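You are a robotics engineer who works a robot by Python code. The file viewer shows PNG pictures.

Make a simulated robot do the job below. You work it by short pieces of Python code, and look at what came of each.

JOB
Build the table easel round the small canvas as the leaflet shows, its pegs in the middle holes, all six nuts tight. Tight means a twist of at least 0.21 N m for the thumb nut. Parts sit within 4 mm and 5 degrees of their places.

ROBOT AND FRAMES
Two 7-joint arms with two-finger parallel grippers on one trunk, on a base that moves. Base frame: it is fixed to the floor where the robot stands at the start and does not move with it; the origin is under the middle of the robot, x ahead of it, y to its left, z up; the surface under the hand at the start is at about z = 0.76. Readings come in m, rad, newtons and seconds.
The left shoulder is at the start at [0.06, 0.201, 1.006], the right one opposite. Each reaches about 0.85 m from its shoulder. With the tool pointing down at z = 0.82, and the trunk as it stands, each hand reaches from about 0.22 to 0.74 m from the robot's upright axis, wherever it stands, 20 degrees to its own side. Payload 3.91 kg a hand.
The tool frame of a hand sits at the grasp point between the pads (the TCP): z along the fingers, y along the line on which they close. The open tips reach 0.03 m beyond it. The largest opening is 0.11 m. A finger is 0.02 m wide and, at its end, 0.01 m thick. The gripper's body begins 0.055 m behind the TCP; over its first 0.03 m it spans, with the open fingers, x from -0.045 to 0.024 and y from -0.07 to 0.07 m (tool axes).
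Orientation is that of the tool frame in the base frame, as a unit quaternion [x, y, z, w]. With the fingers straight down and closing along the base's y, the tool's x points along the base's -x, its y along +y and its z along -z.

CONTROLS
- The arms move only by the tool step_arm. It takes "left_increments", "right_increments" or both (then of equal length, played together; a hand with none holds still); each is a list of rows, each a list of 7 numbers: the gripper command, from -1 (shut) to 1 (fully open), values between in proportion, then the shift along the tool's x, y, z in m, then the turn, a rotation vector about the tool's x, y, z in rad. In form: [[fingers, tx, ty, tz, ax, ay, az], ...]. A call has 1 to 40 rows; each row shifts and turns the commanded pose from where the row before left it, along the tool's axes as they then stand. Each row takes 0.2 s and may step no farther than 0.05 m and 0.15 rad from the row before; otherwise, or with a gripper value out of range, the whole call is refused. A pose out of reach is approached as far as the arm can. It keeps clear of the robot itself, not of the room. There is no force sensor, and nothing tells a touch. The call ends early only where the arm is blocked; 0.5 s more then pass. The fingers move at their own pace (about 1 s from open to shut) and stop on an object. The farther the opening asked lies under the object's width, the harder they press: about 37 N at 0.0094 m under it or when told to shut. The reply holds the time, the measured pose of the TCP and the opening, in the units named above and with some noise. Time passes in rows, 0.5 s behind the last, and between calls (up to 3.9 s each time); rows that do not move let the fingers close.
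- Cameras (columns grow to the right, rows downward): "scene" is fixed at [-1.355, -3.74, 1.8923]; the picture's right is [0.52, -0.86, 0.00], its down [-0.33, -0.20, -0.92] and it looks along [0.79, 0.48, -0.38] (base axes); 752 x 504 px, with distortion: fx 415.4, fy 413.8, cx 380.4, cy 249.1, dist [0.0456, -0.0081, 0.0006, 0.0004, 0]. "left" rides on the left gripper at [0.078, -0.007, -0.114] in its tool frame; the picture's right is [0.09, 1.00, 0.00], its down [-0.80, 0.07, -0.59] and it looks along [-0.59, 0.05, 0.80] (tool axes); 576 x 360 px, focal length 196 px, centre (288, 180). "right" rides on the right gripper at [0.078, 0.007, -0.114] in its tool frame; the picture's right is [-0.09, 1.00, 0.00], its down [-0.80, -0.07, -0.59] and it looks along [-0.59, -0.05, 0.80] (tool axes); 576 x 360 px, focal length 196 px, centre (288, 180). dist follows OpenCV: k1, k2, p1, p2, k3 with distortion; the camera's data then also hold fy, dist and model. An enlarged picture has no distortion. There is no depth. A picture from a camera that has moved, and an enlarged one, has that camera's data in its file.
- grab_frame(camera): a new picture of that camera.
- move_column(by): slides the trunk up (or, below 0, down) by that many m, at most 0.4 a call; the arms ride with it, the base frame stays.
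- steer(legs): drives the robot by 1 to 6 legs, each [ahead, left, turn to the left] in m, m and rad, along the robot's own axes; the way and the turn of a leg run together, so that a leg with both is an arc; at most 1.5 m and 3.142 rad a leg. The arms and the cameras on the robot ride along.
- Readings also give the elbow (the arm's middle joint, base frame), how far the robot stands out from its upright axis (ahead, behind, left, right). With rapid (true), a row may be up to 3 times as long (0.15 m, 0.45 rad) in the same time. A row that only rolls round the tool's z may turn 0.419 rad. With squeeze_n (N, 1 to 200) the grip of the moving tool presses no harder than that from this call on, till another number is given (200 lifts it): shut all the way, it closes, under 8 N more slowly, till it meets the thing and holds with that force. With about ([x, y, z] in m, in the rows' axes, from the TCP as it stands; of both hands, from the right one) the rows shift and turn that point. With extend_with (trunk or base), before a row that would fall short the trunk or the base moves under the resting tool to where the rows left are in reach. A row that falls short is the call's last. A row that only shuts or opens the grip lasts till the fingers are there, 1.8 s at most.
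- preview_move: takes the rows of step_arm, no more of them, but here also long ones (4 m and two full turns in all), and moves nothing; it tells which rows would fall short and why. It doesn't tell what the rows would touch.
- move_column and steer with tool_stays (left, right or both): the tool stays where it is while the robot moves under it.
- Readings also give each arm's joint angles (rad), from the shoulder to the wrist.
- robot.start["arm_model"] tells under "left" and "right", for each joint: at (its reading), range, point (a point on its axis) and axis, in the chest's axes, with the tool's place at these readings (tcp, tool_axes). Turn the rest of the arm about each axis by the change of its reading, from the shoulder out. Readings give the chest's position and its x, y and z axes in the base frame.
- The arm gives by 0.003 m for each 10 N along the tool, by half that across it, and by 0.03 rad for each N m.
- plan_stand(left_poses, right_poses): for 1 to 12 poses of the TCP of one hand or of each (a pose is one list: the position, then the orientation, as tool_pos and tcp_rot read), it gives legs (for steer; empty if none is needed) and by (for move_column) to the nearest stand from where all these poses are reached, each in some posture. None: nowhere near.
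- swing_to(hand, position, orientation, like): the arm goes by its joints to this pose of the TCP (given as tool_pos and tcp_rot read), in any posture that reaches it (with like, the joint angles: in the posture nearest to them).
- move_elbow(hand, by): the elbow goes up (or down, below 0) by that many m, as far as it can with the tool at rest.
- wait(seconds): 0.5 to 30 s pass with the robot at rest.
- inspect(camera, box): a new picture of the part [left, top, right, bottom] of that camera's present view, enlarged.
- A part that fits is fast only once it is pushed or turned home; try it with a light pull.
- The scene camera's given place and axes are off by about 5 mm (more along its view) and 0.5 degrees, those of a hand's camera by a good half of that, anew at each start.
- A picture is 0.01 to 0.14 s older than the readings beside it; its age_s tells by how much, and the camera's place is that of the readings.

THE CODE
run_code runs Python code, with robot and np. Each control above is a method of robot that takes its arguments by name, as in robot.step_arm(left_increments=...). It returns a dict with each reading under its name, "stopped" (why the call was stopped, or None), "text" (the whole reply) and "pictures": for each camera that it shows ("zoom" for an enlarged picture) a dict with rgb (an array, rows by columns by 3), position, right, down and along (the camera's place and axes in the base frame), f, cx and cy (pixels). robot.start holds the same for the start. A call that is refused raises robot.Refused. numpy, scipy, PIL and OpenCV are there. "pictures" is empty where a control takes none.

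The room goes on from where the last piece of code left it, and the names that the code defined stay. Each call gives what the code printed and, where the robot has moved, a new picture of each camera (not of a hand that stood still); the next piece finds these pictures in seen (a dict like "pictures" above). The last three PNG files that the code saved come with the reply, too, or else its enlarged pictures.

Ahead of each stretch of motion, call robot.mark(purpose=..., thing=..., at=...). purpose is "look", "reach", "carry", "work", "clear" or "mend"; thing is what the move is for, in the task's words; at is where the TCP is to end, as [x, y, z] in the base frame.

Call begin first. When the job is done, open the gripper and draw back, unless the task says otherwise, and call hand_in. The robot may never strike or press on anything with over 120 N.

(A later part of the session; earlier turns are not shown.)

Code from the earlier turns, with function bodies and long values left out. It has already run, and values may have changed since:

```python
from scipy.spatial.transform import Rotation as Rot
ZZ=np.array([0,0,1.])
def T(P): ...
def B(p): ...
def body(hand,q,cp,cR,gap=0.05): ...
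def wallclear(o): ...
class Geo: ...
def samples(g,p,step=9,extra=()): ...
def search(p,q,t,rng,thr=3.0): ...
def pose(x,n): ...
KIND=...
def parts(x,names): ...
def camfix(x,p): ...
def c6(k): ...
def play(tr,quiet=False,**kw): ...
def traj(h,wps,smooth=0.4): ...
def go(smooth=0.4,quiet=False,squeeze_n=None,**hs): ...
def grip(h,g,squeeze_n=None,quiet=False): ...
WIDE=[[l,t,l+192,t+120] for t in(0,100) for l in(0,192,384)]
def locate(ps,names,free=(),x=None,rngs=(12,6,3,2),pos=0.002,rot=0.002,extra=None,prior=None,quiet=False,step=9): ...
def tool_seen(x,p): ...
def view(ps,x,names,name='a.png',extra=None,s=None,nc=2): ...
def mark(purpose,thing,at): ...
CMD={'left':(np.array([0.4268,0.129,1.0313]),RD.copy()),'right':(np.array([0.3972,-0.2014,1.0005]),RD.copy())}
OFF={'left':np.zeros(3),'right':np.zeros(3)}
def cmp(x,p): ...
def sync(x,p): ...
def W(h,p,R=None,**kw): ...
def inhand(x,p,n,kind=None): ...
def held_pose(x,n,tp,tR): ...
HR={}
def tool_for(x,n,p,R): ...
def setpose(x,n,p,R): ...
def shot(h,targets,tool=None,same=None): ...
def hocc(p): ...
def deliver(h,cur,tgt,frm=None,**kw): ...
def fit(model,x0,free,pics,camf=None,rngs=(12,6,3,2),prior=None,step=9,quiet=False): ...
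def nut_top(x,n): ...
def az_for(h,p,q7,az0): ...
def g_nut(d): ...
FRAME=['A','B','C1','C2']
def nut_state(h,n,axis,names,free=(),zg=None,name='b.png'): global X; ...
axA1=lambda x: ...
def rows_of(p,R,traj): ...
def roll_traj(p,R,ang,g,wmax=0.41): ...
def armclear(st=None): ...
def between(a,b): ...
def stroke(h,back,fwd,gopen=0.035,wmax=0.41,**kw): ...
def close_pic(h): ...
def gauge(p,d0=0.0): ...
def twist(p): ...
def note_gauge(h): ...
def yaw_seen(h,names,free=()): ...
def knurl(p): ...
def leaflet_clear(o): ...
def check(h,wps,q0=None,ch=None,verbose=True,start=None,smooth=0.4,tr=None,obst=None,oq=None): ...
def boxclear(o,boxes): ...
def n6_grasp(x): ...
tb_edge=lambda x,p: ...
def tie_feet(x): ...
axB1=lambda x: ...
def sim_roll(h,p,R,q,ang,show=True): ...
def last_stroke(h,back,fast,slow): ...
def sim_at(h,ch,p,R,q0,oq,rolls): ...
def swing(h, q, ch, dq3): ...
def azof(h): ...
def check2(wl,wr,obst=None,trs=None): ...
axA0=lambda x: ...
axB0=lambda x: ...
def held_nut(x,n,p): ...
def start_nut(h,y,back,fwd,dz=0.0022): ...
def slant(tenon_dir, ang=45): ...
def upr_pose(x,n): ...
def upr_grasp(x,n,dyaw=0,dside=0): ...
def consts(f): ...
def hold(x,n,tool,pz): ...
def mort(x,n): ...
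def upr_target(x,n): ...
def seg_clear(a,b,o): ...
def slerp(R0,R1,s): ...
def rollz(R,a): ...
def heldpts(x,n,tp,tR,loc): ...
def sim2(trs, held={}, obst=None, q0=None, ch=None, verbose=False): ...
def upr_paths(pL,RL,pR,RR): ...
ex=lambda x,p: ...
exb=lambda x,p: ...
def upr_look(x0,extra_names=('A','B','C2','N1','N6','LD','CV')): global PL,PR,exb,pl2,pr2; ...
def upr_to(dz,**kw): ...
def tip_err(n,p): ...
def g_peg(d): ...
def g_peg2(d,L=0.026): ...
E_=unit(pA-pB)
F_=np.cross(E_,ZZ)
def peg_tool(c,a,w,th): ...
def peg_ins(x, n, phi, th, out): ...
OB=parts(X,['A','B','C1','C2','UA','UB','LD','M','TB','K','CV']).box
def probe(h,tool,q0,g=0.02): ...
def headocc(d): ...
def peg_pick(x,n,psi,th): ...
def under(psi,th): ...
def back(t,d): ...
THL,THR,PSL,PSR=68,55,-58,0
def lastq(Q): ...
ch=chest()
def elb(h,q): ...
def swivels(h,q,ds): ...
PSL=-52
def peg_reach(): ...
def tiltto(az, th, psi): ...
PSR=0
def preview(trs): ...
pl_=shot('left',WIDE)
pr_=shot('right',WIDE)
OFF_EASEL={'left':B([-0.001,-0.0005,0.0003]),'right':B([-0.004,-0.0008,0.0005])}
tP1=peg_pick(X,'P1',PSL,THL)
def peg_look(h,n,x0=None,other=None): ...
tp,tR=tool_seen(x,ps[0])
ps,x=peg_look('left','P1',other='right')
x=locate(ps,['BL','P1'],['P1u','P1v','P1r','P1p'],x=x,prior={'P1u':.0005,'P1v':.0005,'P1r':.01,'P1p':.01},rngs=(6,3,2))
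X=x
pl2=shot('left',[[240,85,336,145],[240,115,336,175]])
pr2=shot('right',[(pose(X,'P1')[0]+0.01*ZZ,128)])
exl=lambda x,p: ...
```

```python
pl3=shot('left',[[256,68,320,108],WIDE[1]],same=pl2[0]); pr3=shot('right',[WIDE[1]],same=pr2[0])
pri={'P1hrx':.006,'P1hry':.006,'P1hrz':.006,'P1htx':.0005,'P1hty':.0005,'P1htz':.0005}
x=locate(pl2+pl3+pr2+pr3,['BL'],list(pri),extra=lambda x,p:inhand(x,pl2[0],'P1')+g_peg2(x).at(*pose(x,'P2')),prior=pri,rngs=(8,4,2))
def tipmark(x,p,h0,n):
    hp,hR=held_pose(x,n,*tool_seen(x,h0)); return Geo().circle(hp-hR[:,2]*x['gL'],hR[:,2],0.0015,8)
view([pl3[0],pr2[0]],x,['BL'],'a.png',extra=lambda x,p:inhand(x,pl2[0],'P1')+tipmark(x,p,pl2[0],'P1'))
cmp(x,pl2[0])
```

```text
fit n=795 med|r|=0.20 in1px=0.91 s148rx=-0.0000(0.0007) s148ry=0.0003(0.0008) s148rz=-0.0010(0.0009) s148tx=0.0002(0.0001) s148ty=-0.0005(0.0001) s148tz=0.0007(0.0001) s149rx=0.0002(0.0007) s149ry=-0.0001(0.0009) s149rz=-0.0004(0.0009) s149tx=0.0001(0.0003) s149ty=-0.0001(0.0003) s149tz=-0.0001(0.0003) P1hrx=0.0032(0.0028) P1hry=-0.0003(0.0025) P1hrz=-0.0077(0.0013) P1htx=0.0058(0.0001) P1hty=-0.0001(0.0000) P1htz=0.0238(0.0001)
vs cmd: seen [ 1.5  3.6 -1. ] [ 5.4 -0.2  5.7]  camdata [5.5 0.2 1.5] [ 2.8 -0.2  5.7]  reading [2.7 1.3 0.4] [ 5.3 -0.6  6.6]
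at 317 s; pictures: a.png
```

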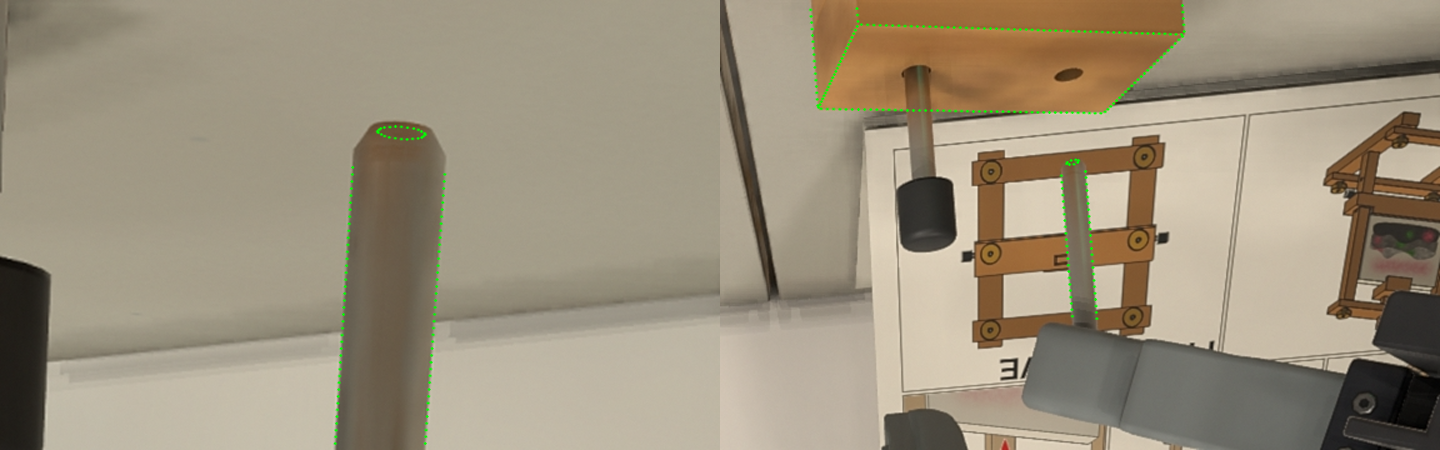

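```python
X=x; X['gL']=0.0473; OFF['left']=OFF_EASEL['left'].copy()
def minrot(a,b):
    c=np.cross(a,b); s=np.linalg.norm(c); return np.eye(3) if s<1e-12 else Rot.from_rotvec(c/s*np.arctan2(s,a@b)).as_matrix()
def hole(x,n):
    p,R=pose(x,n); a=R[:,1]*np.sign(R[:,1]@E_)*(-1 if n=='UA' else 1)
    return p+R[:,0]*x['uH']-a*x['uW']/2,a
def peg_goal(x,n,up_,tool,out):
    cur=held_pose(x,n,*tool); c,a=hole(x,up_); Qr=minrot(-cur[1][:,2],a)
    return cur,(c-a*out,Qr@cur[1])
def peg_hover(x,n,up_,phi,th,out):
    return tool_for(x,n,*peg_goal(x,n,up_,peg_ins(x,up_,phi,th,out),out)[1])
PHL=58; hL=peg_hover(X,'P1','UA',PHL,THL,X['gL']+0.007); print(T(hL[0]))
pL,RL=CMD['left']; pR,RR=CMD['right']
tP2=peg_pick(X,'P2',PSR,THR)
wl=[dict(p=B([0.54,-0.47,0.92])),dict(p=B([0.46,-0.30,0.96]),R=under(-52,55),v=0.25),dict(p=B([0.385,-0.02,0.97]),R=under(-35,30),v=0.25),
    dict(p=B([0.37,0.20,0.95]),R=slerp(under(-20,25),hL[1],0.4)),W('left',hL[0]-0.05*F_+0.04*ZZ+0.005*E_,hL[1]),W('left',*hL,v=0.08)]
wr=[dict(t=1.2),W('right',*back(tP2,0.08)),W('right',*back(tP2,0.03),v=0.1)]
trs={'left':traj('left',wl,0.6),'right':traj('right',wr,0.6)}
PPTS=np.c_[np.zeros((4,2)),np.linspace(0,-0.047,4)]
Q=sim2(trs,{'left':('P1',PPTS,0.004)},obst=OB,verbose=True); preview(trs)
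print(' '.join('%.3f'%boxclear(body('left',qq['left'],*ch,0.02),OB)[0] for qq in Q))
print(' '.join('%.3f'%wallclear(body('left',qq['left'],*ch,0.02))[0] for qq in Q))
```

```text
[0.4298 0.2944 0.8754]
0 {'left': array([-0.53,  1.72,  0.46,  0.99,  0.07, -0.45, -0.88]), 'right': array([ 1.08,  0.58,  0.06,  2.1 , -1.13, -0.7 ,  0.07])} [0.065]
1 {'left': array([-0.5 ,  1.67,  0.46,  1.11,  0.06, -0.51, -0.87]), 'right': array([ 1.08,  0.58,  0.06,  2.1 , -1.13, -0.7 ,  0.07])} [0.072]
2 {'left': array([-0.45,  1.58,  0.46,  1.29,  0.06, -0.59, -0.87]), 'right': array([ 1.08,  0.58,  0.06,  2.1 , -1.13, -0.7 ,  0.07])} [0.085]
3 {'left': array([-0.4 ,  1.48,  0.46,  1.49,  0.07, -0.66, -0.87]), 'right': array([ 1.08,  0.58,  0.06,  2.1 , -1.13, -0.7 ,  0.07])} [0.098]
4 {'left': array([-0.36,  1.37,  0.44,  1.68,  0.1 , -0.7 , -0.88]), 'right': array([ 1.08,  0.58,  0.06,  2.1 , -1.13, -0.7 ,  0.07])} [0.109]
5 {'left': array([-0.32,  1.26,  0.43,  1.85,  0.14, -0.72, -0.88]), 'right': array([ 1.08,  0.58,  0.06,  2.1 , -1.13, -0.7 ,  0.07])} [0.118]
6 {'left': array([-0.27,  1.15,  0.42,  2.01,  0.18, -0.72, -0.88]), 'right': array([ 1.08,  0.58,  0.06,  2.1 , -1.11, -0.7 ,  0.05])} [0.127]
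7 {'left': array([-0.23,  1.04,  0.41,  2.15,  0.21, -0.7 , -0.88]), 'right': array([ 1.05,  0.61,  0.07,  2.09, -1.05, -0.69,  0.01])} [0.134]
8 {'left': array([-0.18,  0.93,  0.39,  2.26,  0.25, -0.67, -0.88]), 'right': array([ 1.  ,  0.67,  0.07,  2.07, -0.95, -0.69, -0.07])} [0.138]
9 {'left': array([-0.12,  0.82,  0.36,  2.36,  0.28, -0.62, -0.87]), 'right': array([ 0.94,  0.73,  0.07,  2.03, -0.85, -0.69, -0.13])} [0.14]
10 {'left': array([-0.06,  0.7 ,  0.32,  2.45,  0.3 , -0.55, -0.88]), 'right': array([ 0.9 ,  0.79,  0.08,  1.98, -0.8 , -0.68, -0.16])} [0.142]
11 {'left': array([ 0.01,  0.58,  0.27,  2.51,  0.3 , -0.45, -0.91]), 'right': array([ 0.88,  0.83,  0.08,  1.94, -0.77, -0.67, -0.16])} [0.144]
12 {'left': array([ 0.1 ,  0.46,  0.22,  2.56,  0.28, -0.33, -0.93]), 'right': array([ 0.87,  0.85,  0.08,  1.91, -0.76, -0.67, -0.17])} [0.147]
13 {'left': array([ 0.23,  0.37,  0.19,  2.57,  0.22, -0.24, -0.93]), 'right': array([ 0.86,  0.86,  0.08,  1.9 , -0.76, -0.66, -0.17])} [0.148]
14 {'left': array([ 0.43,  0.32,  0.25,  2.57,  0.13, -0.16, -0.86]), 'right': array([ 0.86,  0.86,  0.08,  1.9 , -0.76, -0.66, -0.17])} [0.147]
15 {'left': array([ 0.7 ,  0.3 ,  0.39,  2.55,  0.03, -0.11, -0.77]), 'right': array([ 0.86,  0.86,  0.08,  1.9 , -0.76, -0.66, -0.17])} [0.145]
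16 {'left': array([ 0.98,  0.3 ,  0.55,  2.52, -0.04, -0.04, -0.7 ]), 'right': array([ 0.86,  0.86,  0.08,  1.9 , -0.76, -0.66, -0.17])} [0.143]
17 {'left': array([ 1.22,  0.31,  0.69,  2.48, -0.05,  0.03, -0.66]), 'right': array([ 0.86,  0.86,  0.08,  1.9 , -0.76, -0.66, -0.17])} [0.142]
18 {'left': array([ 1.4 ,  0.33,  0.78,  2.43, -0.02,  0.1 , -0.65]), 'right': array([ 0.86,  0.86,  0.08,  1.9 , -0.76, -0.66, -0.17])} [0.141]
19 {'left': array([ 1.51,  0.35,  0.81,  2.37,  0.01,  0.17, -0.64]), 'right': array([ 0.86,  0.86,  0.08,  1.9 , -0.76, -0.66, -0.17])} [0.141]
20 {'left': array([ 1.57,  0.37,  0.81,  2.31,  0.06,  0.24, -0.61]), 'right': array([ 0.86,  0.86,  0.08,  1.9 , -0.76, -0.66, -0.17])} [0.14]
21 {'left': array([ 1.59,  0.39,  0.79,  2.25,  0.1 ,  0.28, -0.57]), 'right': array([ 0.86,  0.86,  0.08,  1.9 , -0.76, -0.66, -0.17])} [0.14]
22 {'left': array([ 1.61,  0.42,  0.77,  2.21,  0.15,  0.32, -0.51]), 'right': array([ 0.86,  0.86,  0.08,  1.9 , -0.76, -0.66, -0.17])} [0.139]
23 {'left': array([ 1.61,  0.44,  0.75,  2.18,  0.19,  0.34, -0.46]), 'right': array([ 0.86,  0.86,  0.08,  1.9 , -0.76, -0.66, -0.17])} [0.139]
24 {'left': array([ 1.61,  0.47,  0.72,  2.14,  0.24,  0.37, -0.4 ]), 'right': array([ 0.86,  0.86,  0.08,  1.9 , -0.76, -0.66, -0.17])} [0.138]
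25 {'left': array([ 1.61,  0.49,  0.7 ,  2.11,  0.28,  0.39, -0.33]), 'right': array([ 0.86,  0.86,  0.08,  1.9 , -0.76, -0.66, -0.17])} [0.138]
26 {'left': array([ 1.61,  0.51,  0.68,  2.08,  0.33,  0.41, -0.27]), 'right': array([ 0.86,  0.86,  0.08,  1.9 , -0.76, -0.66, -0.17])} [0.138]
27 {'left': array([ 1.61,  0.53,  0.65,  2.04,  0.37,  0.43, -0.2 ]), 'right': array([ 0.86,  0.86,  0.08,  1.9 , -0.76, -0.66, -0.17])} [0.139]
28 {'left': array([ 1.61,  0.55,  0.63,  2.01,  0.41,  0.45, -0.13]), 'right': array([ 0.86,  0.86,  0.08,  1.9 , -0.76, -0.66, -0.17])} [0.139]
29 {'left': array([ 1.59,  0.57,  0.6 ,  1.98,  0.45,  0.46, -0.06]), 'right': array([ 0.86,  0.86,  0.08,  1.9 , -0.76, -0.66, -0.17])} [0.137]
30 {'left': array([ 1.57,  0.6 ,  0.58,  1.95,  0.46,  0.46, -0.02]), 'right': array([ 0.86,  0.86,  0.08,  1.9 , -0.76, -0.66, -0.17])} [0.132]
31 {'left': array([1.53, 0.64, 0.56, 1.92, 0.46, 0.44, 0.01]), 'right': array([ 0.86,  0.86,  0.08,  1.9 , -0.76, -0.66, -0.17])} [0.123]
32 {'left': array([1.49, 0.68, 0.55, 1.89, 0.45, 0.42, 0.03]), 'right': array([ 0.86,  0.86,  0.08,  1.9 , -0.76, -0.66, -0.17])} [0.114]
33 {'left': array([1.45, 0.71, 0.53, 1.86, 0.44, 0.41, 0.04]), 'right': array([ 0.86,  0.86,  0.08,  1.9 , -0.76, -0.66, -0.17])} [0.105]
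34 {'left': array([1.43, 0.73, 0.52, 1.84, 0.44, 0.4 , 0.05]), 'right': array([ 0.86,  0.86,  0.08,  1.9 , -0.76, -0.66, -0.17])} [0.1]
35 {'left': array([1.43, 0.74, 0.52, 1.84, 0.44, 0.4 , 0.05]), 'right': array([ 0.86,  0.86,  0.08,  1.9 , -0.76, -0.66, -0.17])} [0.099]
rows 36 ik 0.0001 max dq 0.28 | left held-own 0.102 held-flange@34; left held z 0.061 @0; left wall 0.034 fore/left@35; left leaflet 0.118 held@0; left z 0.068 cam@0; left obst 0.004 held/10@35; right wall 0.331 fing/back@13; right leaflet 0.148 fing@13; right z 0.080 cam@13; right obst 0.053 cam/21@13; arms 0.078 hous-fing@0
  q end {'left': array([1.43, 0.74, 0.52, 1.84, 0.44, 0.4 , 0.05]), 'right': array([ 0.86,  0.86,  0.08,  1.9 , -0.76, -0.66, -0.17])}
every row is in reach
0.093 0.092 0.089 0.091 0.105 0.127 0.128 0.129 0.130 0.118 0.096 0.071 0.059 0.064 0.064 0.072 0.082 0.071 0.073 0.062 0.057 0.049 0.044 0.039 0.035 0.036 0.041 0.043 0.048 0.053 0.056 0.055 0.054 0.053 0.052 0.052
0.295 0.304 0.319 0.338 0.342 0.342 0.342 0.330 0.302 0.275 0.248 0.224 0.205 0.188 0.171 0.152 0.136 0.124 0.117 0.112 0.108 0.104 0.099 0.093 0.088 0.079 0.068 0.057 0.047 0.039 0.034 0.032 0.032 0.031 0.031 0.030
at 317 s; pictures: scene
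```

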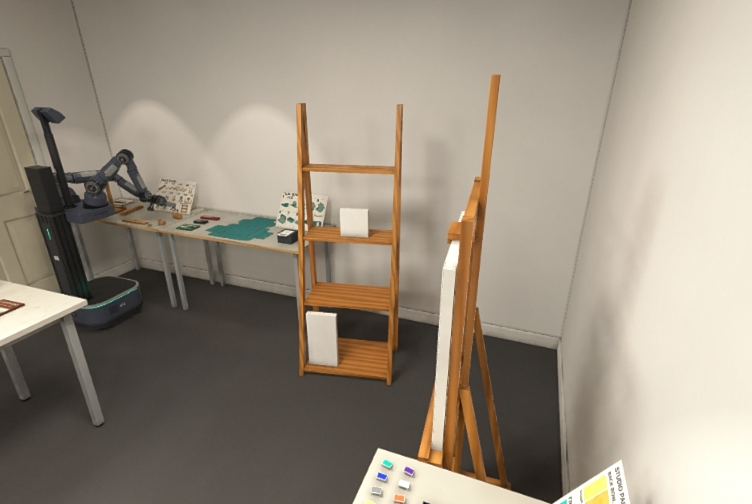

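```python
mark('carry','left peg',hL[0])
k=24
play({h:t[:k] for h,t in trs.items()})
rest={'left':trs['left'][k:]}
Q=sim2(rest,{'left':('P1',PPTS,0.004)},obst=OB)
wc=min(wallclear(body('left',qq['left'],*ch,0.02))[0] for qq in Q)
if wc>0.02:
    play(rest); print(armclear())
```

```text
left t=323.3 T [0.3738 0.2261 0.9415] err mm [ 0.8 -0.1  1.5] rot mrad [ 0.  -0.8  6.7] gap 0.0121 q [ 1.56  0.41  0.69  2.18  0.31  0.35 -0.56]
right t=323.3 T [ 0.5467 -0.6006  0.8642] err mm [-0.  -0.8  0.4] rot mrad [0.1 0.9 1.8] gap 0.0303 q [ 0.85  0.85  0.05  1.9  -0.78 -0.67 -0.13]
rows 12 ik 0.0001 max dq 0.08 | left held-own 0.102 held-flange@10; left held z 0.095 @11; left wall 0.033 wrist/left@11; left leaflet 0.492 held@11; left z 0.125 hous@11; left obst 0.004 held/10@11; right wall 0.331 fing/back@0; right leaflet 0.148 fing@0; right z 0.080 cam@0; right obst 0.053 cam/21@0; arms 0.287 upper-upper@11
  q end {'left': array([ 1.38,  0.72,  0.46,  1.84,  0.54,  0.41, -0.03]), 'right': array([ 0.85,  0.86,  0.05,  1.89, -0.78, -0.67, -0.14])}
left t=326.1 T [0.4309 0.2947 0.8769] err mm [ 0.2 -0.2  1.8] rot mrad [ 6.7 -1.5  7.5] gap 0.0121 q [ 1.39  0.7   0.47  1.86  0.56  0.4  -0.04]
((np.float64(0.034116521454033745), 'wrist/left'), (0.2868801442351498, 'upper-upper'))
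at 326 s; pictures: scene, right, left
```

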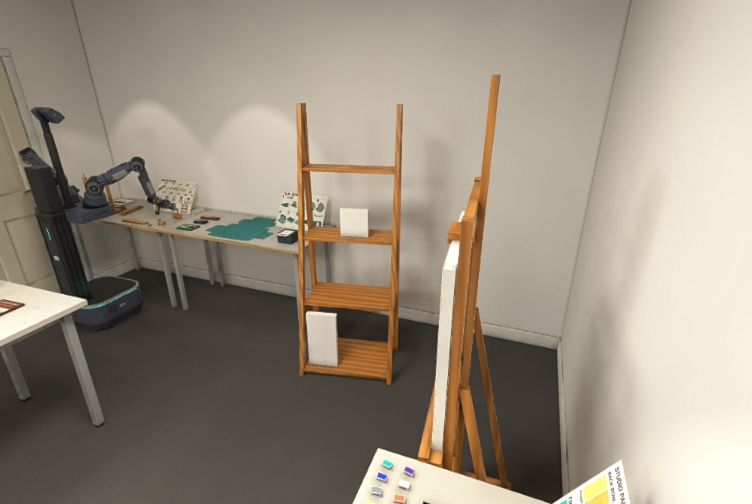

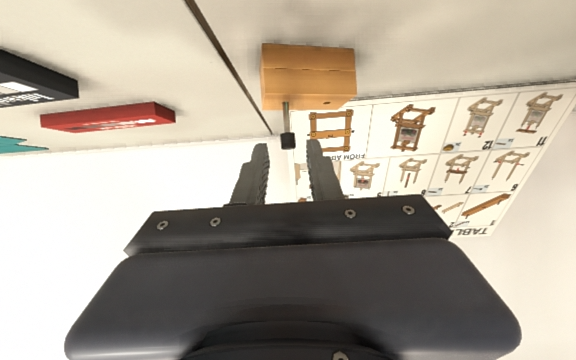

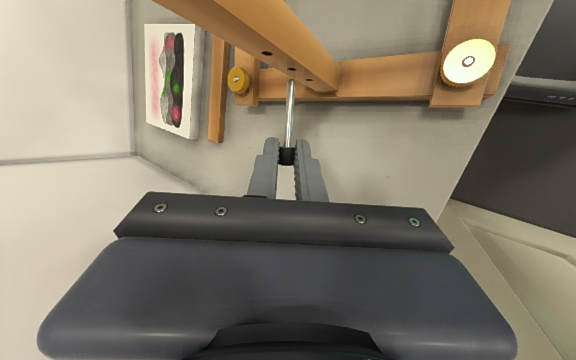

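```python
def tipgeo(x,p0,n):
    hp,hR=held_pose(x,n,*tool_seen(x,p0)); return Geo().circle(hp-hR[:,2]*x['gL'],hR[:,2],0.0019,10)
def pegins_look(h,n,up_,x0=None,names=None,free_up=True):
    x0=x0 or X; c,a=hole(x0,up_)
    ps=shot(h,WIDE[:3]); ps+=shot(h,[(c,96),[240,105,336,165]],same=ps[0])
    ex_=lambda x,p:inhand(x,ps[0],n)
    pri={up_+'u':.0005,up_+'v':.0005,up_+'a':.008,up_+'r':.004,up_+'p':.004} if free_up else {}
    x=locate(ps,names or FRAME+[up_,'N1','N2','N5','N6'],list(pri),x=x0,prior=pri,extra=ex_,rngs=(20,12,6,3,2),pos=0.003)
    view([ps[3],ps[1],ps[0],ps[2]],x,FRAME+[up_,'N1','N2','N5','N6'],'a.png',extra=ex_); cmp(x,ps[0]); peg_rep(x,n,up_,ps[0])
    return ps,x
def peg_rep(x,n,up_,p):
    hp,hR=held_pose(x,n,*tool_seen(x,p)); c,a=hole(x,up_); t=hp-hR[:,2]*x['gL']-c; f=np.cross(a,ZZ); f*=np.sign(f@F_)
    ax=-hR[:,2]; print(n,'tip: along %.1f  fwd %.2f  up %.2f mm; axis fwd %.1f up %.1f mrad; head out %.1f'%(t@a*1e3,t@f*1e3,t@ZZ*1e3,ax@f*1e3,ax@ZZ*1e3,(c-hp)@a*1e3))
psL,x=pegins_look('left','P1','UA')
KIND['P2']=g_peg2
psR=shot('right',[WIDE[1]]); psR+=shot('right',[(pose(X,'P2')[0]-0.012*ZZ,112)],same=psR[0])
x=locate(psR,['BL','P2'],[],x=x,rngs=(20,12,6,3,2),pos=0.003); cmp(x,psR[0]); view(psR,x,['BL','P2'],'b.png')
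```

```text
fit n=1031 med|r|=0.28 in1px=0.82 s152rx=0.0005(0.0007) s152ry=-0.0020(0.0007) s152rz=0.0004(0.0003) s152tx=-0.0015(0.0002) s152ty=-0.0007(0.0002) s152tz=0.0014(0.0001) UAu=0.4532(0.0001) UAv=0.2176(0.0000) UAa=0.1732(0.0012) UAr=0.0008(0.0012) UAp=-1.5690(0.0010)
vs cmd: seen [-2.4 -0.9  1.8] [ 6.8 -3.6  7.8]  camdata [2.1 1.2 2.1] [ 7.9 -0.7  6.9]  reading [ 0.2 -0.2  1.8] [ 6.7 -1.5  7.5]
P1 tip: along -7.0  fwd -1.08  up 1.60 mm; axis fwd -2.9 up 1.1 mrad; head out 54.3
fit n=385 med|r|=0.28 in1px=0.88 s154rx=-0.0004(0.0005) s154ry=0.0001(0.0007) s154rz=-0.0009(0.0008) s154tx=0.0001(0.0001) s154ty=-0.0004(0.0002) s154tz=-0.0004(0.0001)
vs cmd: seen [-2.4  2.9 -1.3] [-0.2  1.1  0.9]  camdata [ 0.1 -0.8 -1.4] [1.8 1.2 0.9]  reading [-0.2  0.6 -0.8] [0.1 0.9 1.8]
at 326 s; pictures: a.png, b.png
```

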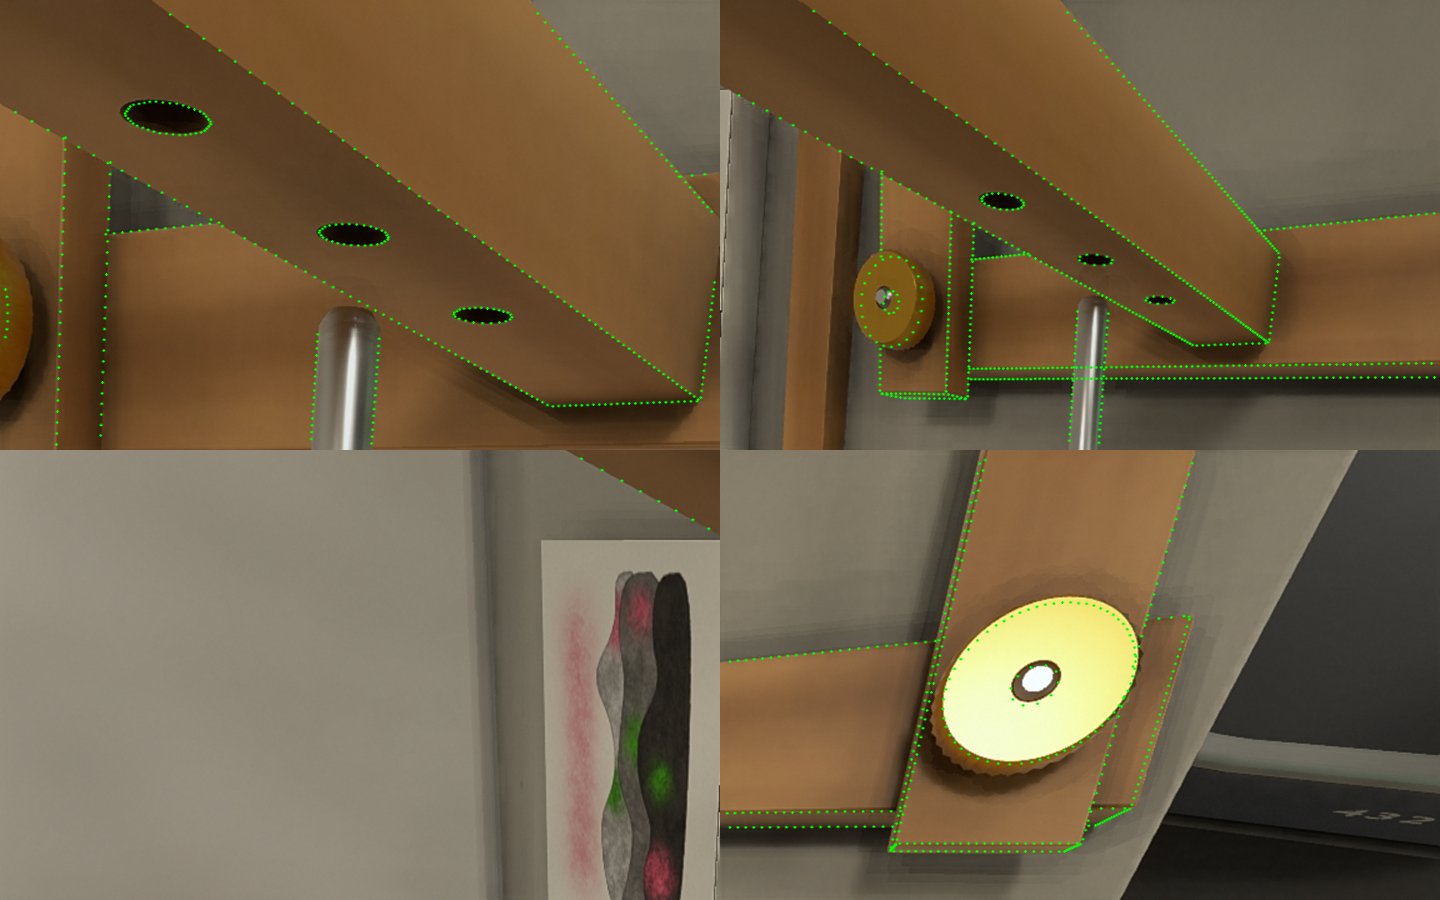

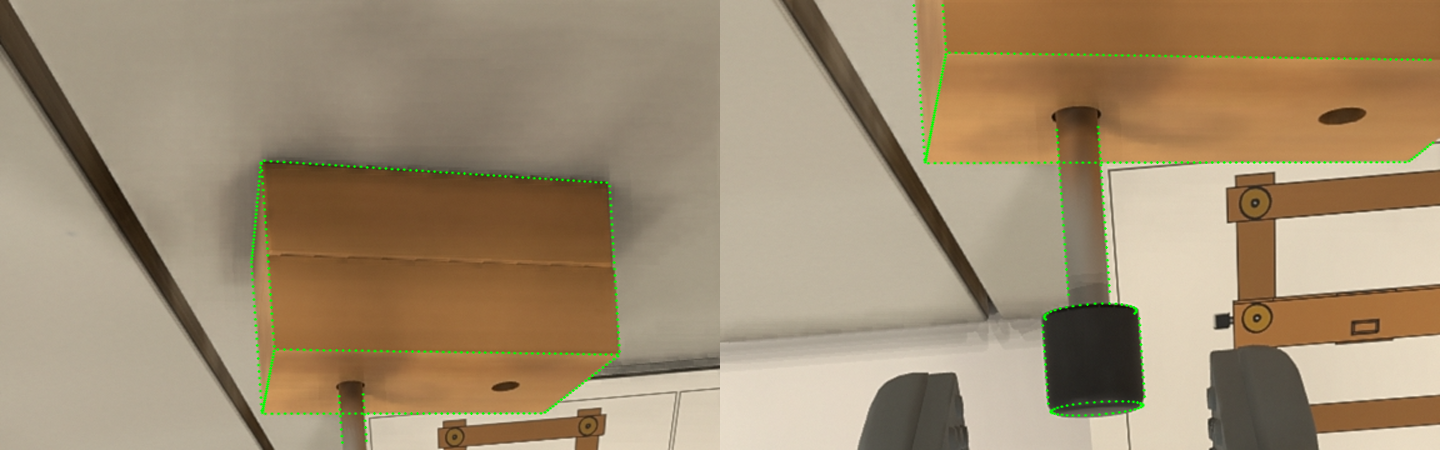

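```python
ex_=lambda x,p:inhand(x,psL[0],'P1')
pri={'UAu':.0005,'UAv':.0005,'UAa':.008,'UAr':.003,'UAp':.003,'uH':.0004,'uD':.0004,'uh':.0005}
pri.update({n+k:(0.005 if k=='a' else 0.001) for n in('C1','C2','N1','N2') for k in 'uva' if not(n[0]=='N' and k=='a')})
x2=locate(psL,FRAME+['UA','N1','N2','M','CV'],list(pri),x=x,prior=pri,extra=ex_,pos=0.003); cmp(x2,psL[0]); peg_rep(x2,'P1','UA',psL[0])
x3=locate(psL,['A','UA'],['uH','uD','uh'],x=X,prior=pri,extra=ex_,pos=0.003); cmp(x3,psL[0]); peg_rep(x3,'P1','UA',psL[0])
view([psL[3],psL[2]],x2,FRAME+['UA','N1','N2','M','CV'],'a.png',extra=ex_)
```

```text
fit n=1260 med|r|=0.20 in1px=0.93 s152rx=0.0009(0.0006) s152ry=-0.0007(0.0005) s152rz=0.0002(0.0003) s152tx=-0.0007(0.0001) s152ty=-0.0009(0.0001) s152tz=0.0000(0.0001) UAu=0.4532(0.0001) UAv=0.2175(0.0000) UAa=0.1698(0.0010) UAr=0.0000(0.0010) UAp=-1.5705(0.0009) uH=0.0777(0.0001) uD=0.0298(0.0001) uh=0.0067(0.0001) C1u=0.3666(0.0001) C1v=0.1024(0.0001) C1a=1.7421(0.0011) C2u=0.5739(0.0002) C2v=0.1376(0.0001) C2a=1.7369(0.0017) N1u=0.5563(0.0002) N1v=0.2349(0.0002) N2u=0.3502(0.0001) N2v=0.1999(0.0001)
vs cmd: seen [-1.8 -1.2  0.4] [ 7.5 -2.4  7.7]  camdata [2.1 1.2 2.1] [ 7.9 -0.7  6.9]  reading [ 0.2 -0.2  1.8] [ 6.7 -1.5  7.5]
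P1 tip: along -6.6  fwd -0.44  up 0.25 mm; axis fwd 0.9 up 0.3 mrad; head out 53.9
fit n=785 med|r|=0.17 in1px=0.92 s152rx=0.0009(0.0002) s152ry=-0.0002(0.0006) s152rz=-0.0006(0.0004) s152tx=-0.0005(0.0001) s152ty=-0.0007(0.0000) s152tz=0.0006(0.0001) uH=0.0781(0.0001) uD=0.0299(0.0001) uh=0.0067(0.0001)
vs cmd: seen [-1.6 -1.   0.9] [ 7.6 -1.9  6.9]  camdata [2.1 1.2 2.1] [ 7.9 -0.7  6.9]  reading [ 0.2 -0.2  1.8] [ 6.7 -1.5  7.5]
P1 tip: along -6.6  fwd -0.46  up 0.33 mm; axis fwd 1.7 up 0.1 mrad; head out 53.9
at 326 s; pictures: a.png
```

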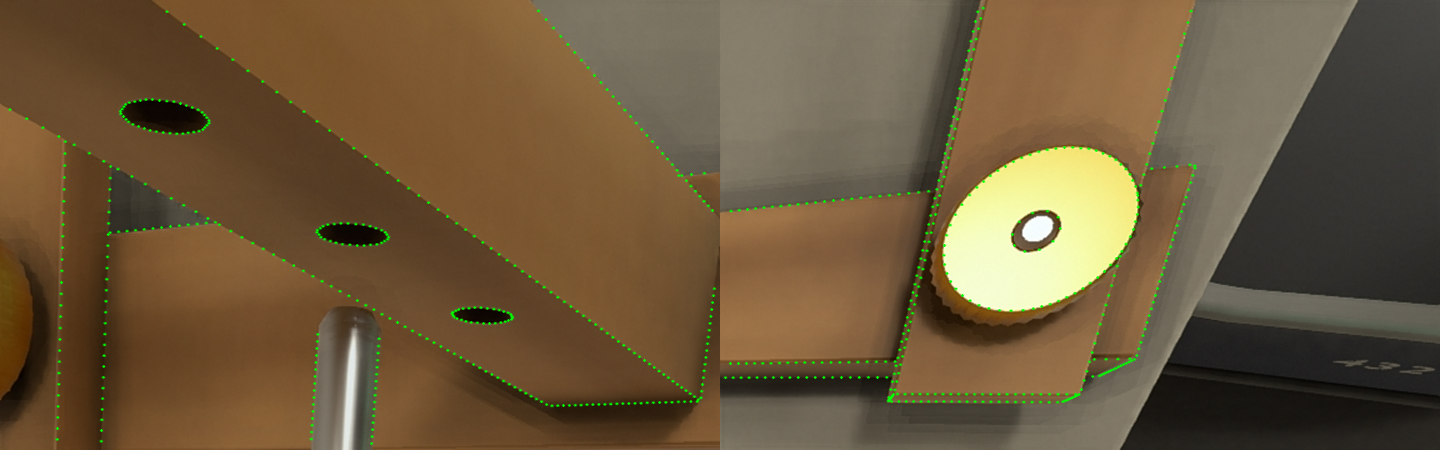

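```python
X=x2; sync(X,psL[0]); sync(X,psR[0])
def peg_wp(h,n,up_,p,along,gain=1.0,**kw):
    hp,hR=held_pose(X,n,*tool_seen(X,p)); c,a=hole(X,up_); t=hp-hR[:,2]*X['gL']-c
    return dict(p=CMD[h][0]-gain*(t-(t@a)*a)+(along-t@a)*a,**kw)
tP2=peg_pick(X,'P2',PSR,THR)
wl=[peg_wp('left','P1','UA',psL[0],-0.002,v=0.02),peg_wp('left','P1','UA',psL[0],0.005,v=0.012)]
mark('work','left peg',wl[-1]['p'])
go(smooth=0.3,left=wl,right=[W('right',*back(tP2,0.018),v=0.05),W('right',*tP2,v=0.04)])
psL,x=pegins_look('left','P1','UA',names=['A','UA','C1','C2','N1','N2'])
ps=shot('right',[WIDE[1]]); ps+=shot('right',[(pose(X,'P2')[0]-0.012*ZZ,112)],same=ps[0])
x=locate(ps,['BL','P2'],[],x=x); cmp(x,ps[0]); view(ps,x,['BL','P2'],'b.png')
tp,tR=tool_seen(x,ps[0]); print('head in tool',(tR.T@(pose(x,'P2')[0]+ZZ*x['gH']/2-tp)*1000).round(1),(tR.T@-ZZ).round(4))
```

```text
left t=327.6 T [0.4343 0.2831 0.8762] err mm [ 1.1 -0.5  1.3] rot mrad [ 6.7 -1.5  7.5] gap 0.0121 q [ 1.38  0.7   0.48  1.88  0.57  0.37 -0.04]
right t=327.6 T [ 0.5709 -0.5994  0.8481] err mm [-0.3 -0.   1.1] rot mrad [-2.7  0.6  2.1] gap 0.0303 q [ 0.82  0.92  0.06  1.81 -0.75 -0.65 -0.14]
fit n=1124 med|r|=0.42 in1px=0.78 s156rx=-0.0022(0.0007) s156ry=-0.0001(0.0007) s156rz=-0.0009(0.0002) s156tx=0.0004(0.0002) s156ty=0.0013(0.0002) s156tz=0.0008(0.0001) UAu=0.4529(0.0001) UAv=0.2167(0.0000) UAa=0.1700(0.0024) UAr=0.0080(0.0014) UAp=-1.5766(0.0017)
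vs cmd: seen [-1.2 -0.3  1.2] [ 4.5 -1.2  6.6]  camdata [3.  1.4 3.3] [ 6.5 -0.7  5.9]  reading [ 1.1 -0.5  1.3] [ 6.7 -1.5  7.5]
P1 tip: along 3.1  fwd 1.56  up 0.84 mm; axis fwd -5.5 up 3.0 mrad; head out 44.2
fit n=374 med|r|=0.36 in1px=0.85 s158rx=-0.0003(0.0005) s158ry=0.0005(0.0007) s158rz=-0.0005(0.0008) s158tx=-0.0006(0.0001) s158ty=0.0004(0.0001) s158tz=0.0005(0.0001)
vs cmd: seen [-2.9  3.3 -0.9] [-2.9  1.1  1.6]  camdata [-1.1  0.7 -0.2] [-2.3 -0.2  0.7]  reading [-0.3 -0.   1.1] [-2.7  0.6  2.1]
head in tool [ 0.  -0.5 21.6] [0.819  0.0042 0.5738]
at 328 s; pictures: scene, right, left, a.png, b.png
```

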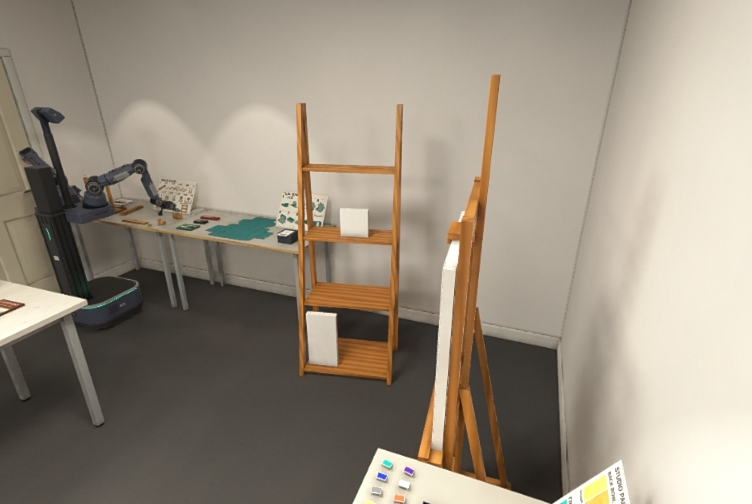

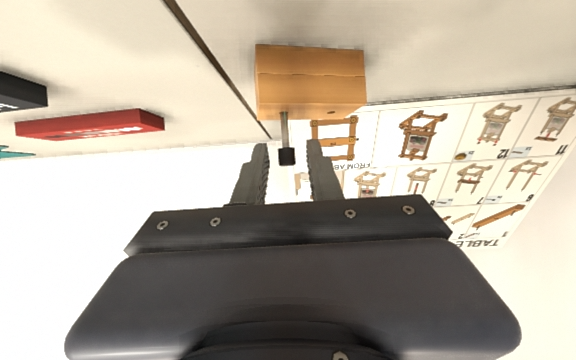

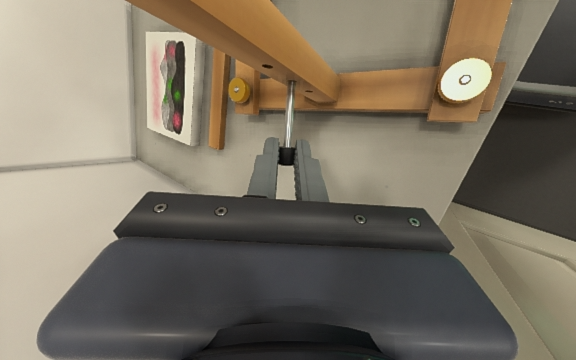

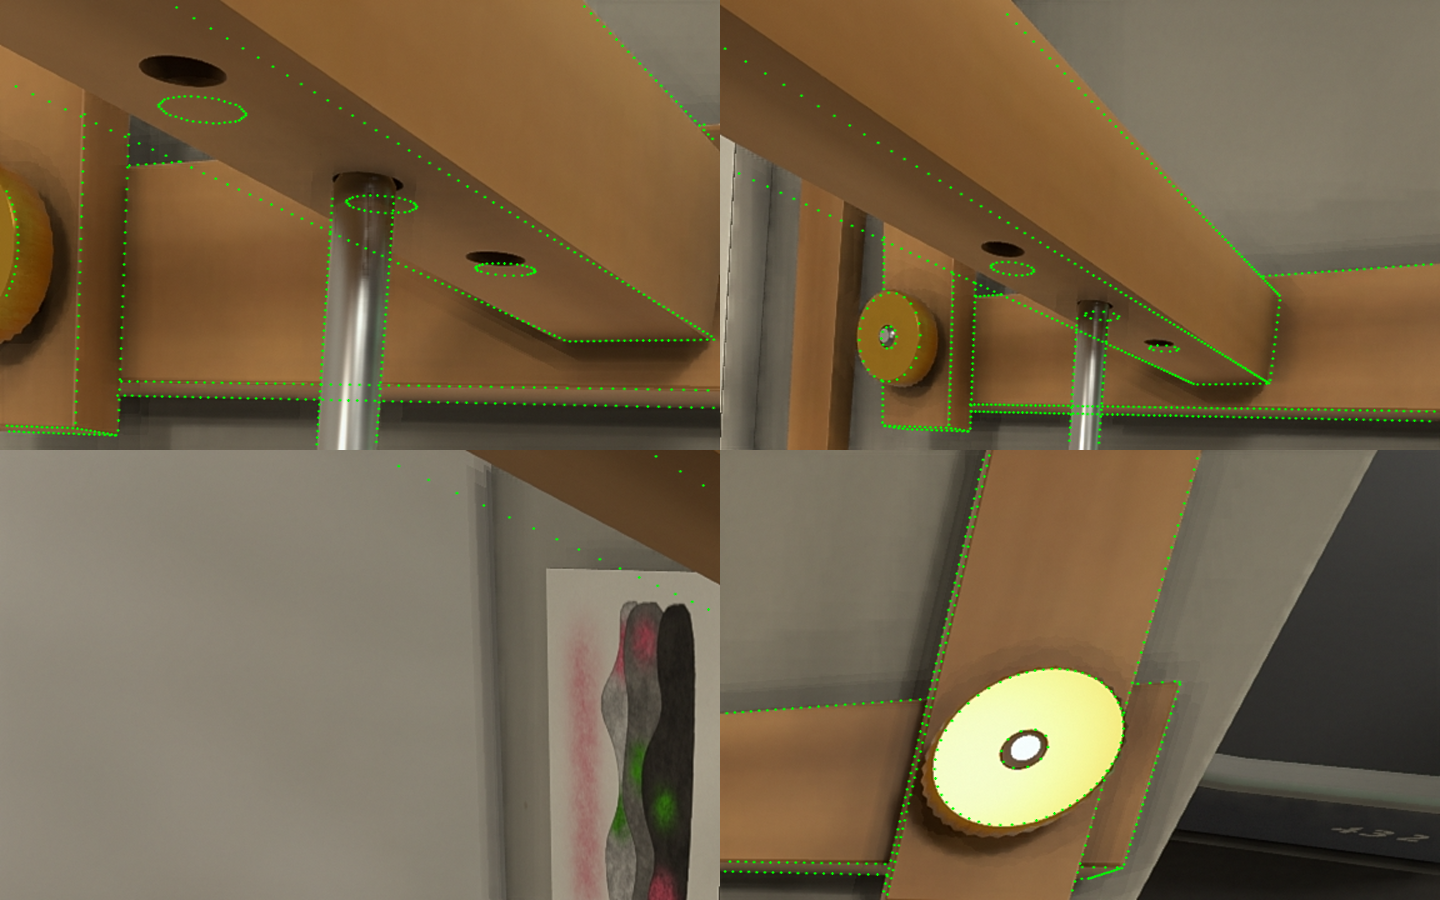

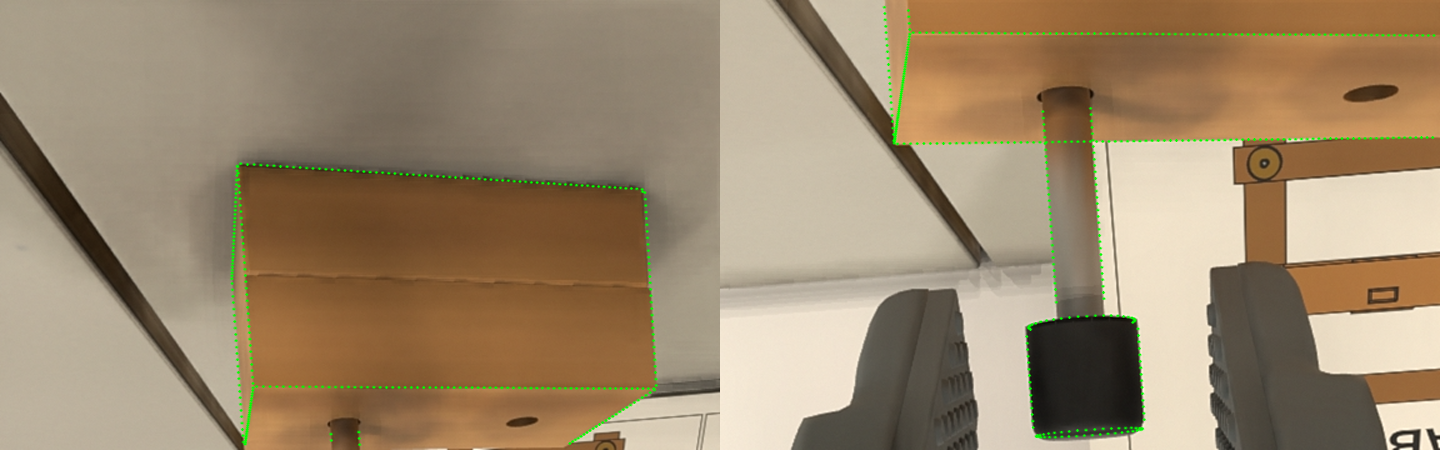

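```python
XR=x
def lean(x,n):
    p,R=pose(x,n); return 'lean fwd %.1f left %.1f mrad, foot off %s'%(R[:,0]@F_*1e3,R[:,0]@E_*1e3,np.round([(p-mort(x,n[1])[0])@d*1e3 for d in(F_,E_,ZZ)],1))
def tilt_about(x,n,rv,piv):
    p,R=pose(x,n); Q=Rot.from_rotvec(rv).as_matrix(); setpose(x,n,piv+Q@(p-piv),Q@R)
x=dict(X); tilt_about(x,'UA',0.04*F_,pose(X,'UA')[0]-0.011*E_)
ex_=lambda x,p:inhand(x,psL[0],'P1')
pri={'UAu':.0005,'UAv':.0005,'UAz':.0004,'UAa':.03,'UAr':.04,'UAp':.04}
x=locate(psL,['A','UA','C1','C2','N1','N2','M','CV'],list(pri),x=x,prior=pri,extra=ex_,rngs=(25,16,12,6,3,2)); cmp(x,psL[0]); peg_rep(x,'P1','UA',psL[0]); print(lean(x,'UA'))
view([psL[3],psL[1]],x,FRAME+['UA','N1','N2','M','CV'],'a.png',extra=ex_)
```

```text
fit n=1519 med|r|=0.22 in1px=0.93 s156rx=0.0007(0.0006) s156ry=-0.0005(0.0003) s156rz=-0.0005(0.0002) s156tx=0.0003(0.0001) s156ty=0.0006(0.0001) s156tz=0.0008(0.0001) UAu=0.4534(0.0001) UAv=0.2170(0.0000) UAz=0.7814(0.0001) UAa=0.1338(0.0011) UAr=0.0533(0.0012) UAp=-1.5697(0.0009)
vs cmd: seen [-1.3 -0.6  1.2] [ 7.3 -2.1  7. ]  camdata [3.  1.4 3.3] [ 6.5 -0.7  5.9]  reading [ 1.1 -0.5  1.3] [ 6.7 -1.5  7.5]
P1 tip: along 1.3  fwd 0.43  up -0.03 mm; axis fwd 2.2 up 0.4 mrad; head out 46.0
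lean fwd 0.1 left -33.9 mrad, foot off [-0.1 -0.3  0.6]
at 328 s; pictures: a.png
```

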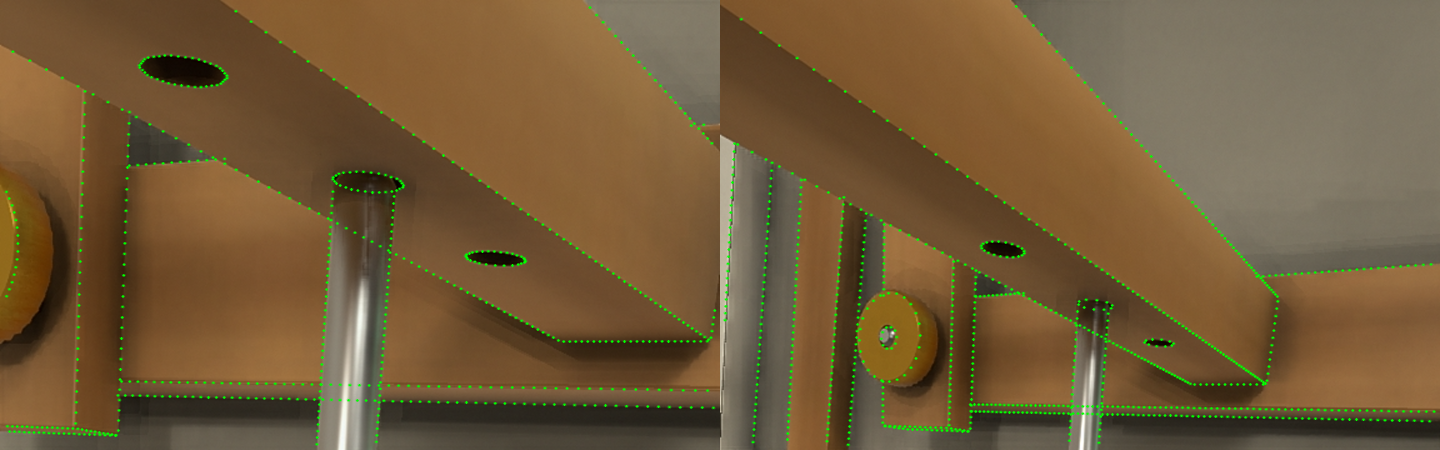

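```python
xt=x
c,a=hole(X,'UA')
wl=[dict(p=CMD['left'][0]-0.0005*F_-0.0005*ZZ,t=0.4),dict(p=CMD['left'][0]-0.0005*F_-0.0005*ZZ+0.002*a,t=0.6)]
go(smooth=0.2,left=wl,right=[dict(g=0.0,gnow=True,t=1.0)])
def peg_tilt_look(h,n,up_,x0,names):
    c,a=hole(X,up_)
    ps=shot(h,WIDE[:3]); ps+=shot(h,[(c,96)],same=ps[0])
    ex_=lambda x,p:inhand(x,ps[0],n)
    pri={up_+'u':.0005,up_+'v':.0005,up_+'z':.0004,up_+'a':.03,up_+'r':.04,up_+'p':.04}
    x=locate(ps,names,[],x=x0,quiet=True); best=None
    for t0 in(0,0.02,0.04,0.06):
        y=dict(x); setpose(y,up_,*pose(X,up_)); tilt_about(y,up_,t0*np.cross(ZZ,a),pose(X,up_)[0]+0.011*a)
        y=locate(ps,names+[up_],list(pri),x=y,prior=pri,extra=ex_,rngs=(16,10,6,3,2),quiet=True)
        sc=score(ps,y,[up_])
        if best is None or sc>best[0]: best=(sc,y)
    x=best[1]; print('score %.2f'%best[0]); cmp(x,ps[0]); peg_rep(x,n,up_,ps[0]); print(lean(x,up_))
    view([ps[3],ps[1]],x,names+[up_],'a.png',extra=ex_); return ps,x
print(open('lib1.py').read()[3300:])
```

```text
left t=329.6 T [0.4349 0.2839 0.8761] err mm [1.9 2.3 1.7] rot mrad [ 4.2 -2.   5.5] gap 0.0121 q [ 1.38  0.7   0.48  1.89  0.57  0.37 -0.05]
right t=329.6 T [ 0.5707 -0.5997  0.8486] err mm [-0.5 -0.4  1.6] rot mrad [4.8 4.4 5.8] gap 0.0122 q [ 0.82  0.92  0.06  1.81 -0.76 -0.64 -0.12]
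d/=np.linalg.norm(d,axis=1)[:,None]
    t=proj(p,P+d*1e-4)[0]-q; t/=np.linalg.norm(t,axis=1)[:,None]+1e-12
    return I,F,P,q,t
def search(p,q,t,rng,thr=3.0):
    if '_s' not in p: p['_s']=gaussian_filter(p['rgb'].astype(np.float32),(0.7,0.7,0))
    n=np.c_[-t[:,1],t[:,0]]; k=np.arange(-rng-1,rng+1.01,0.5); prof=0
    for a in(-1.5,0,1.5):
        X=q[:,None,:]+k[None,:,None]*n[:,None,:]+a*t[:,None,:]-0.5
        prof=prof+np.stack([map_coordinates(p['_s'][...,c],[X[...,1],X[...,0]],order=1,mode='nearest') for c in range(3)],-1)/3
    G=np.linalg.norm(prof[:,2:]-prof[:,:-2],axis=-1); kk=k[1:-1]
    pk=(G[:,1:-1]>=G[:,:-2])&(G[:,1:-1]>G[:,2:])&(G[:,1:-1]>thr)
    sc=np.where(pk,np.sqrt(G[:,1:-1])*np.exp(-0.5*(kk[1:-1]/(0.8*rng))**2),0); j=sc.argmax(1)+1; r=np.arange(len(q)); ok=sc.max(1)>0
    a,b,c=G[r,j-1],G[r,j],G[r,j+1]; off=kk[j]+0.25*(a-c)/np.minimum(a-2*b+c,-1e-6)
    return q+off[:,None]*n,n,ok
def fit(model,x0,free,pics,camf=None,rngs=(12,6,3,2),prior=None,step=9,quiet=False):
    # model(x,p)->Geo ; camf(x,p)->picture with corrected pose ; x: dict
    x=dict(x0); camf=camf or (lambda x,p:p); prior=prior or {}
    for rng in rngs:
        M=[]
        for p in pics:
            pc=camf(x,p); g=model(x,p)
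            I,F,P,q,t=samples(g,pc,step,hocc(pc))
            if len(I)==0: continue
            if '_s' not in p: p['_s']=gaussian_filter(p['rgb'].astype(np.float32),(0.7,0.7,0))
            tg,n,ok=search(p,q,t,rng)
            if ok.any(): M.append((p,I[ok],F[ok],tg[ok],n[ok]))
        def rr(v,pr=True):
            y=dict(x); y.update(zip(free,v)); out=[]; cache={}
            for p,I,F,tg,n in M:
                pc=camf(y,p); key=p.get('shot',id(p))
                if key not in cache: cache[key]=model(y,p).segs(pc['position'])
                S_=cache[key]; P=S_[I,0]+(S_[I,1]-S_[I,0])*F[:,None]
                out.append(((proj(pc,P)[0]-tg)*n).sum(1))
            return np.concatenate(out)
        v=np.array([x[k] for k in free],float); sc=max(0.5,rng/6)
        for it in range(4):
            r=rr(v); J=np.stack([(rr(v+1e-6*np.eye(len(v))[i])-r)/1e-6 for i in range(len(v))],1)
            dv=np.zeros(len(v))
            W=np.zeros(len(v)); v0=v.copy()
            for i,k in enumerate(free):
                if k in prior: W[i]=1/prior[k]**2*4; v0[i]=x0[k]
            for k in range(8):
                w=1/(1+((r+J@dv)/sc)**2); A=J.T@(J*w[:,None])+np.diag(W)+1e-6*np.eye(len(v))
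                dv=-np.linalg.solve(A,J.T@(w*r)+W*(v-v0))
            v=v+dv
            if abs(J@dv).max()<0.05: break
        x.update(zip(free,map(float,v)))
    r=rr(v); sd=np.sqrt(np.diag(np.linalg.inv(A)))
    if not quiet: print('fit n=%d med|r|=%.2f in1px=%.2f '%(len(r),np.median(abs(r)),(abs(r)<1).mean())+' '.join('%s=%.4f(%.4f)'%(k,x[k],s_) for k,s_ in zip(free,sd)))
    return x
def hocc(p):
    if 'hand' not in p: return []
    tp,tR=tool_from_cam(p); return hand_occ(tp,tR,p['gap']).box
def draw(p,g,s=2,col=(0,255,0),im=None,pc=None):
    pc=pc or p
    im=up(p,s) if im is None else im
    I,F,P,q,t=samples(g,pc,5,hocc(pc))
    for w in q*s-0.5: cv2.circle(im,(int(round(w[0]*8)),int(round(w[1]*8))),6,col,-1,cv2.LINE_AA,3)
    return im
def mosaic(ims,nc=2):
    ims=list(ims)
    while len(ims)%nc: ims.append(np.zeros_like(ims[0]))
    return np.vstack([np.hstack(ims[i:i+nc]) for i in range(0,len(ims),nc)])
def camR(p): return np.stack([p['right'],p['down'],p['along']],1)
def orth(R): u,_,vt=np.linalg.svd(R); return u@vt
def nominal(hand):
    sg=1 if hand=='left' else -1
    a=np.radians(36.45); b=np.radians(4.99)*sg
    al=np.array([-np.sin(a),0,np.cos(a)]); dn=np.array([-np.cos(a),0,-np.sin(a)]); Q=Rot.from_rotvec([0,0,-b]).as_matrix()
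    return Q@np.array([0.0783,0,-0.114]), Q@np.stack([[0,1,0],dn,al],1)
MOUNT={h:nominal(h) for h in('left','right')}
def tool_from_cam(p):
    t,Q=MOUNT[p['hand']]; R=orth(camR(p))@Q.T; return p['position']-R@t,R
at 330 s; pictures: scene, right
```

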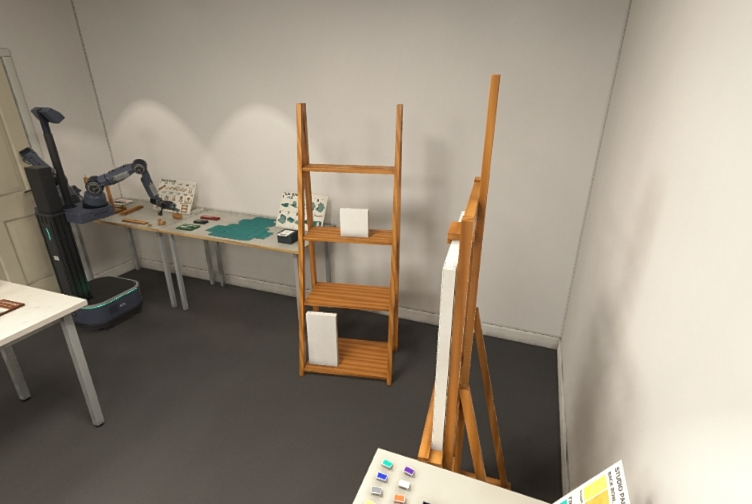

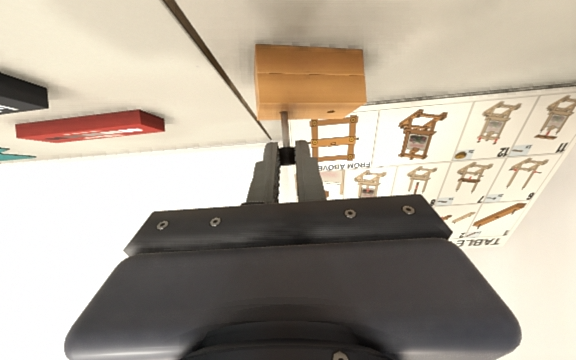

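```python
def score(ps,x,names,g=None):
    o=[]
    for p in ps:
        pc=camfix(x,p); I,F,P,q,t=samples(g or parts(x,names),pc,9,hocc(pc))
        if len(I)==0: continue
        tg,n,ok=search(p,q,t,3); o.append(ok&(abs(((q-tg)*n).sum(1))<0.8))
    return np.concatenate(o).mean()
NL=['A','C1','C2','N1','N2','M','CV']
psL,x=peg_tilt_look('left','P1','UA',X,NL)
```

```text
score 0.92
vs cmd: seen [-1.6 -0.   1.6] [ 5.2 -3.4  7.5]  camdata [2.5 2.2 2.3] [ 6.  -3.3  7. ]  reading [1.9 2.3 1.7] [ 4.2 -2.   5.5]
P1 tip: along 2.4  fwd -0.05  up -0.12 mm; axis fwd 3.4 up 2.7 mrad; head out 44.9
lean fwd -1.4 left -37.6 mrad, foot off [-0.1 -0.4  0.6]
at 330 s; pictures: a.png
```

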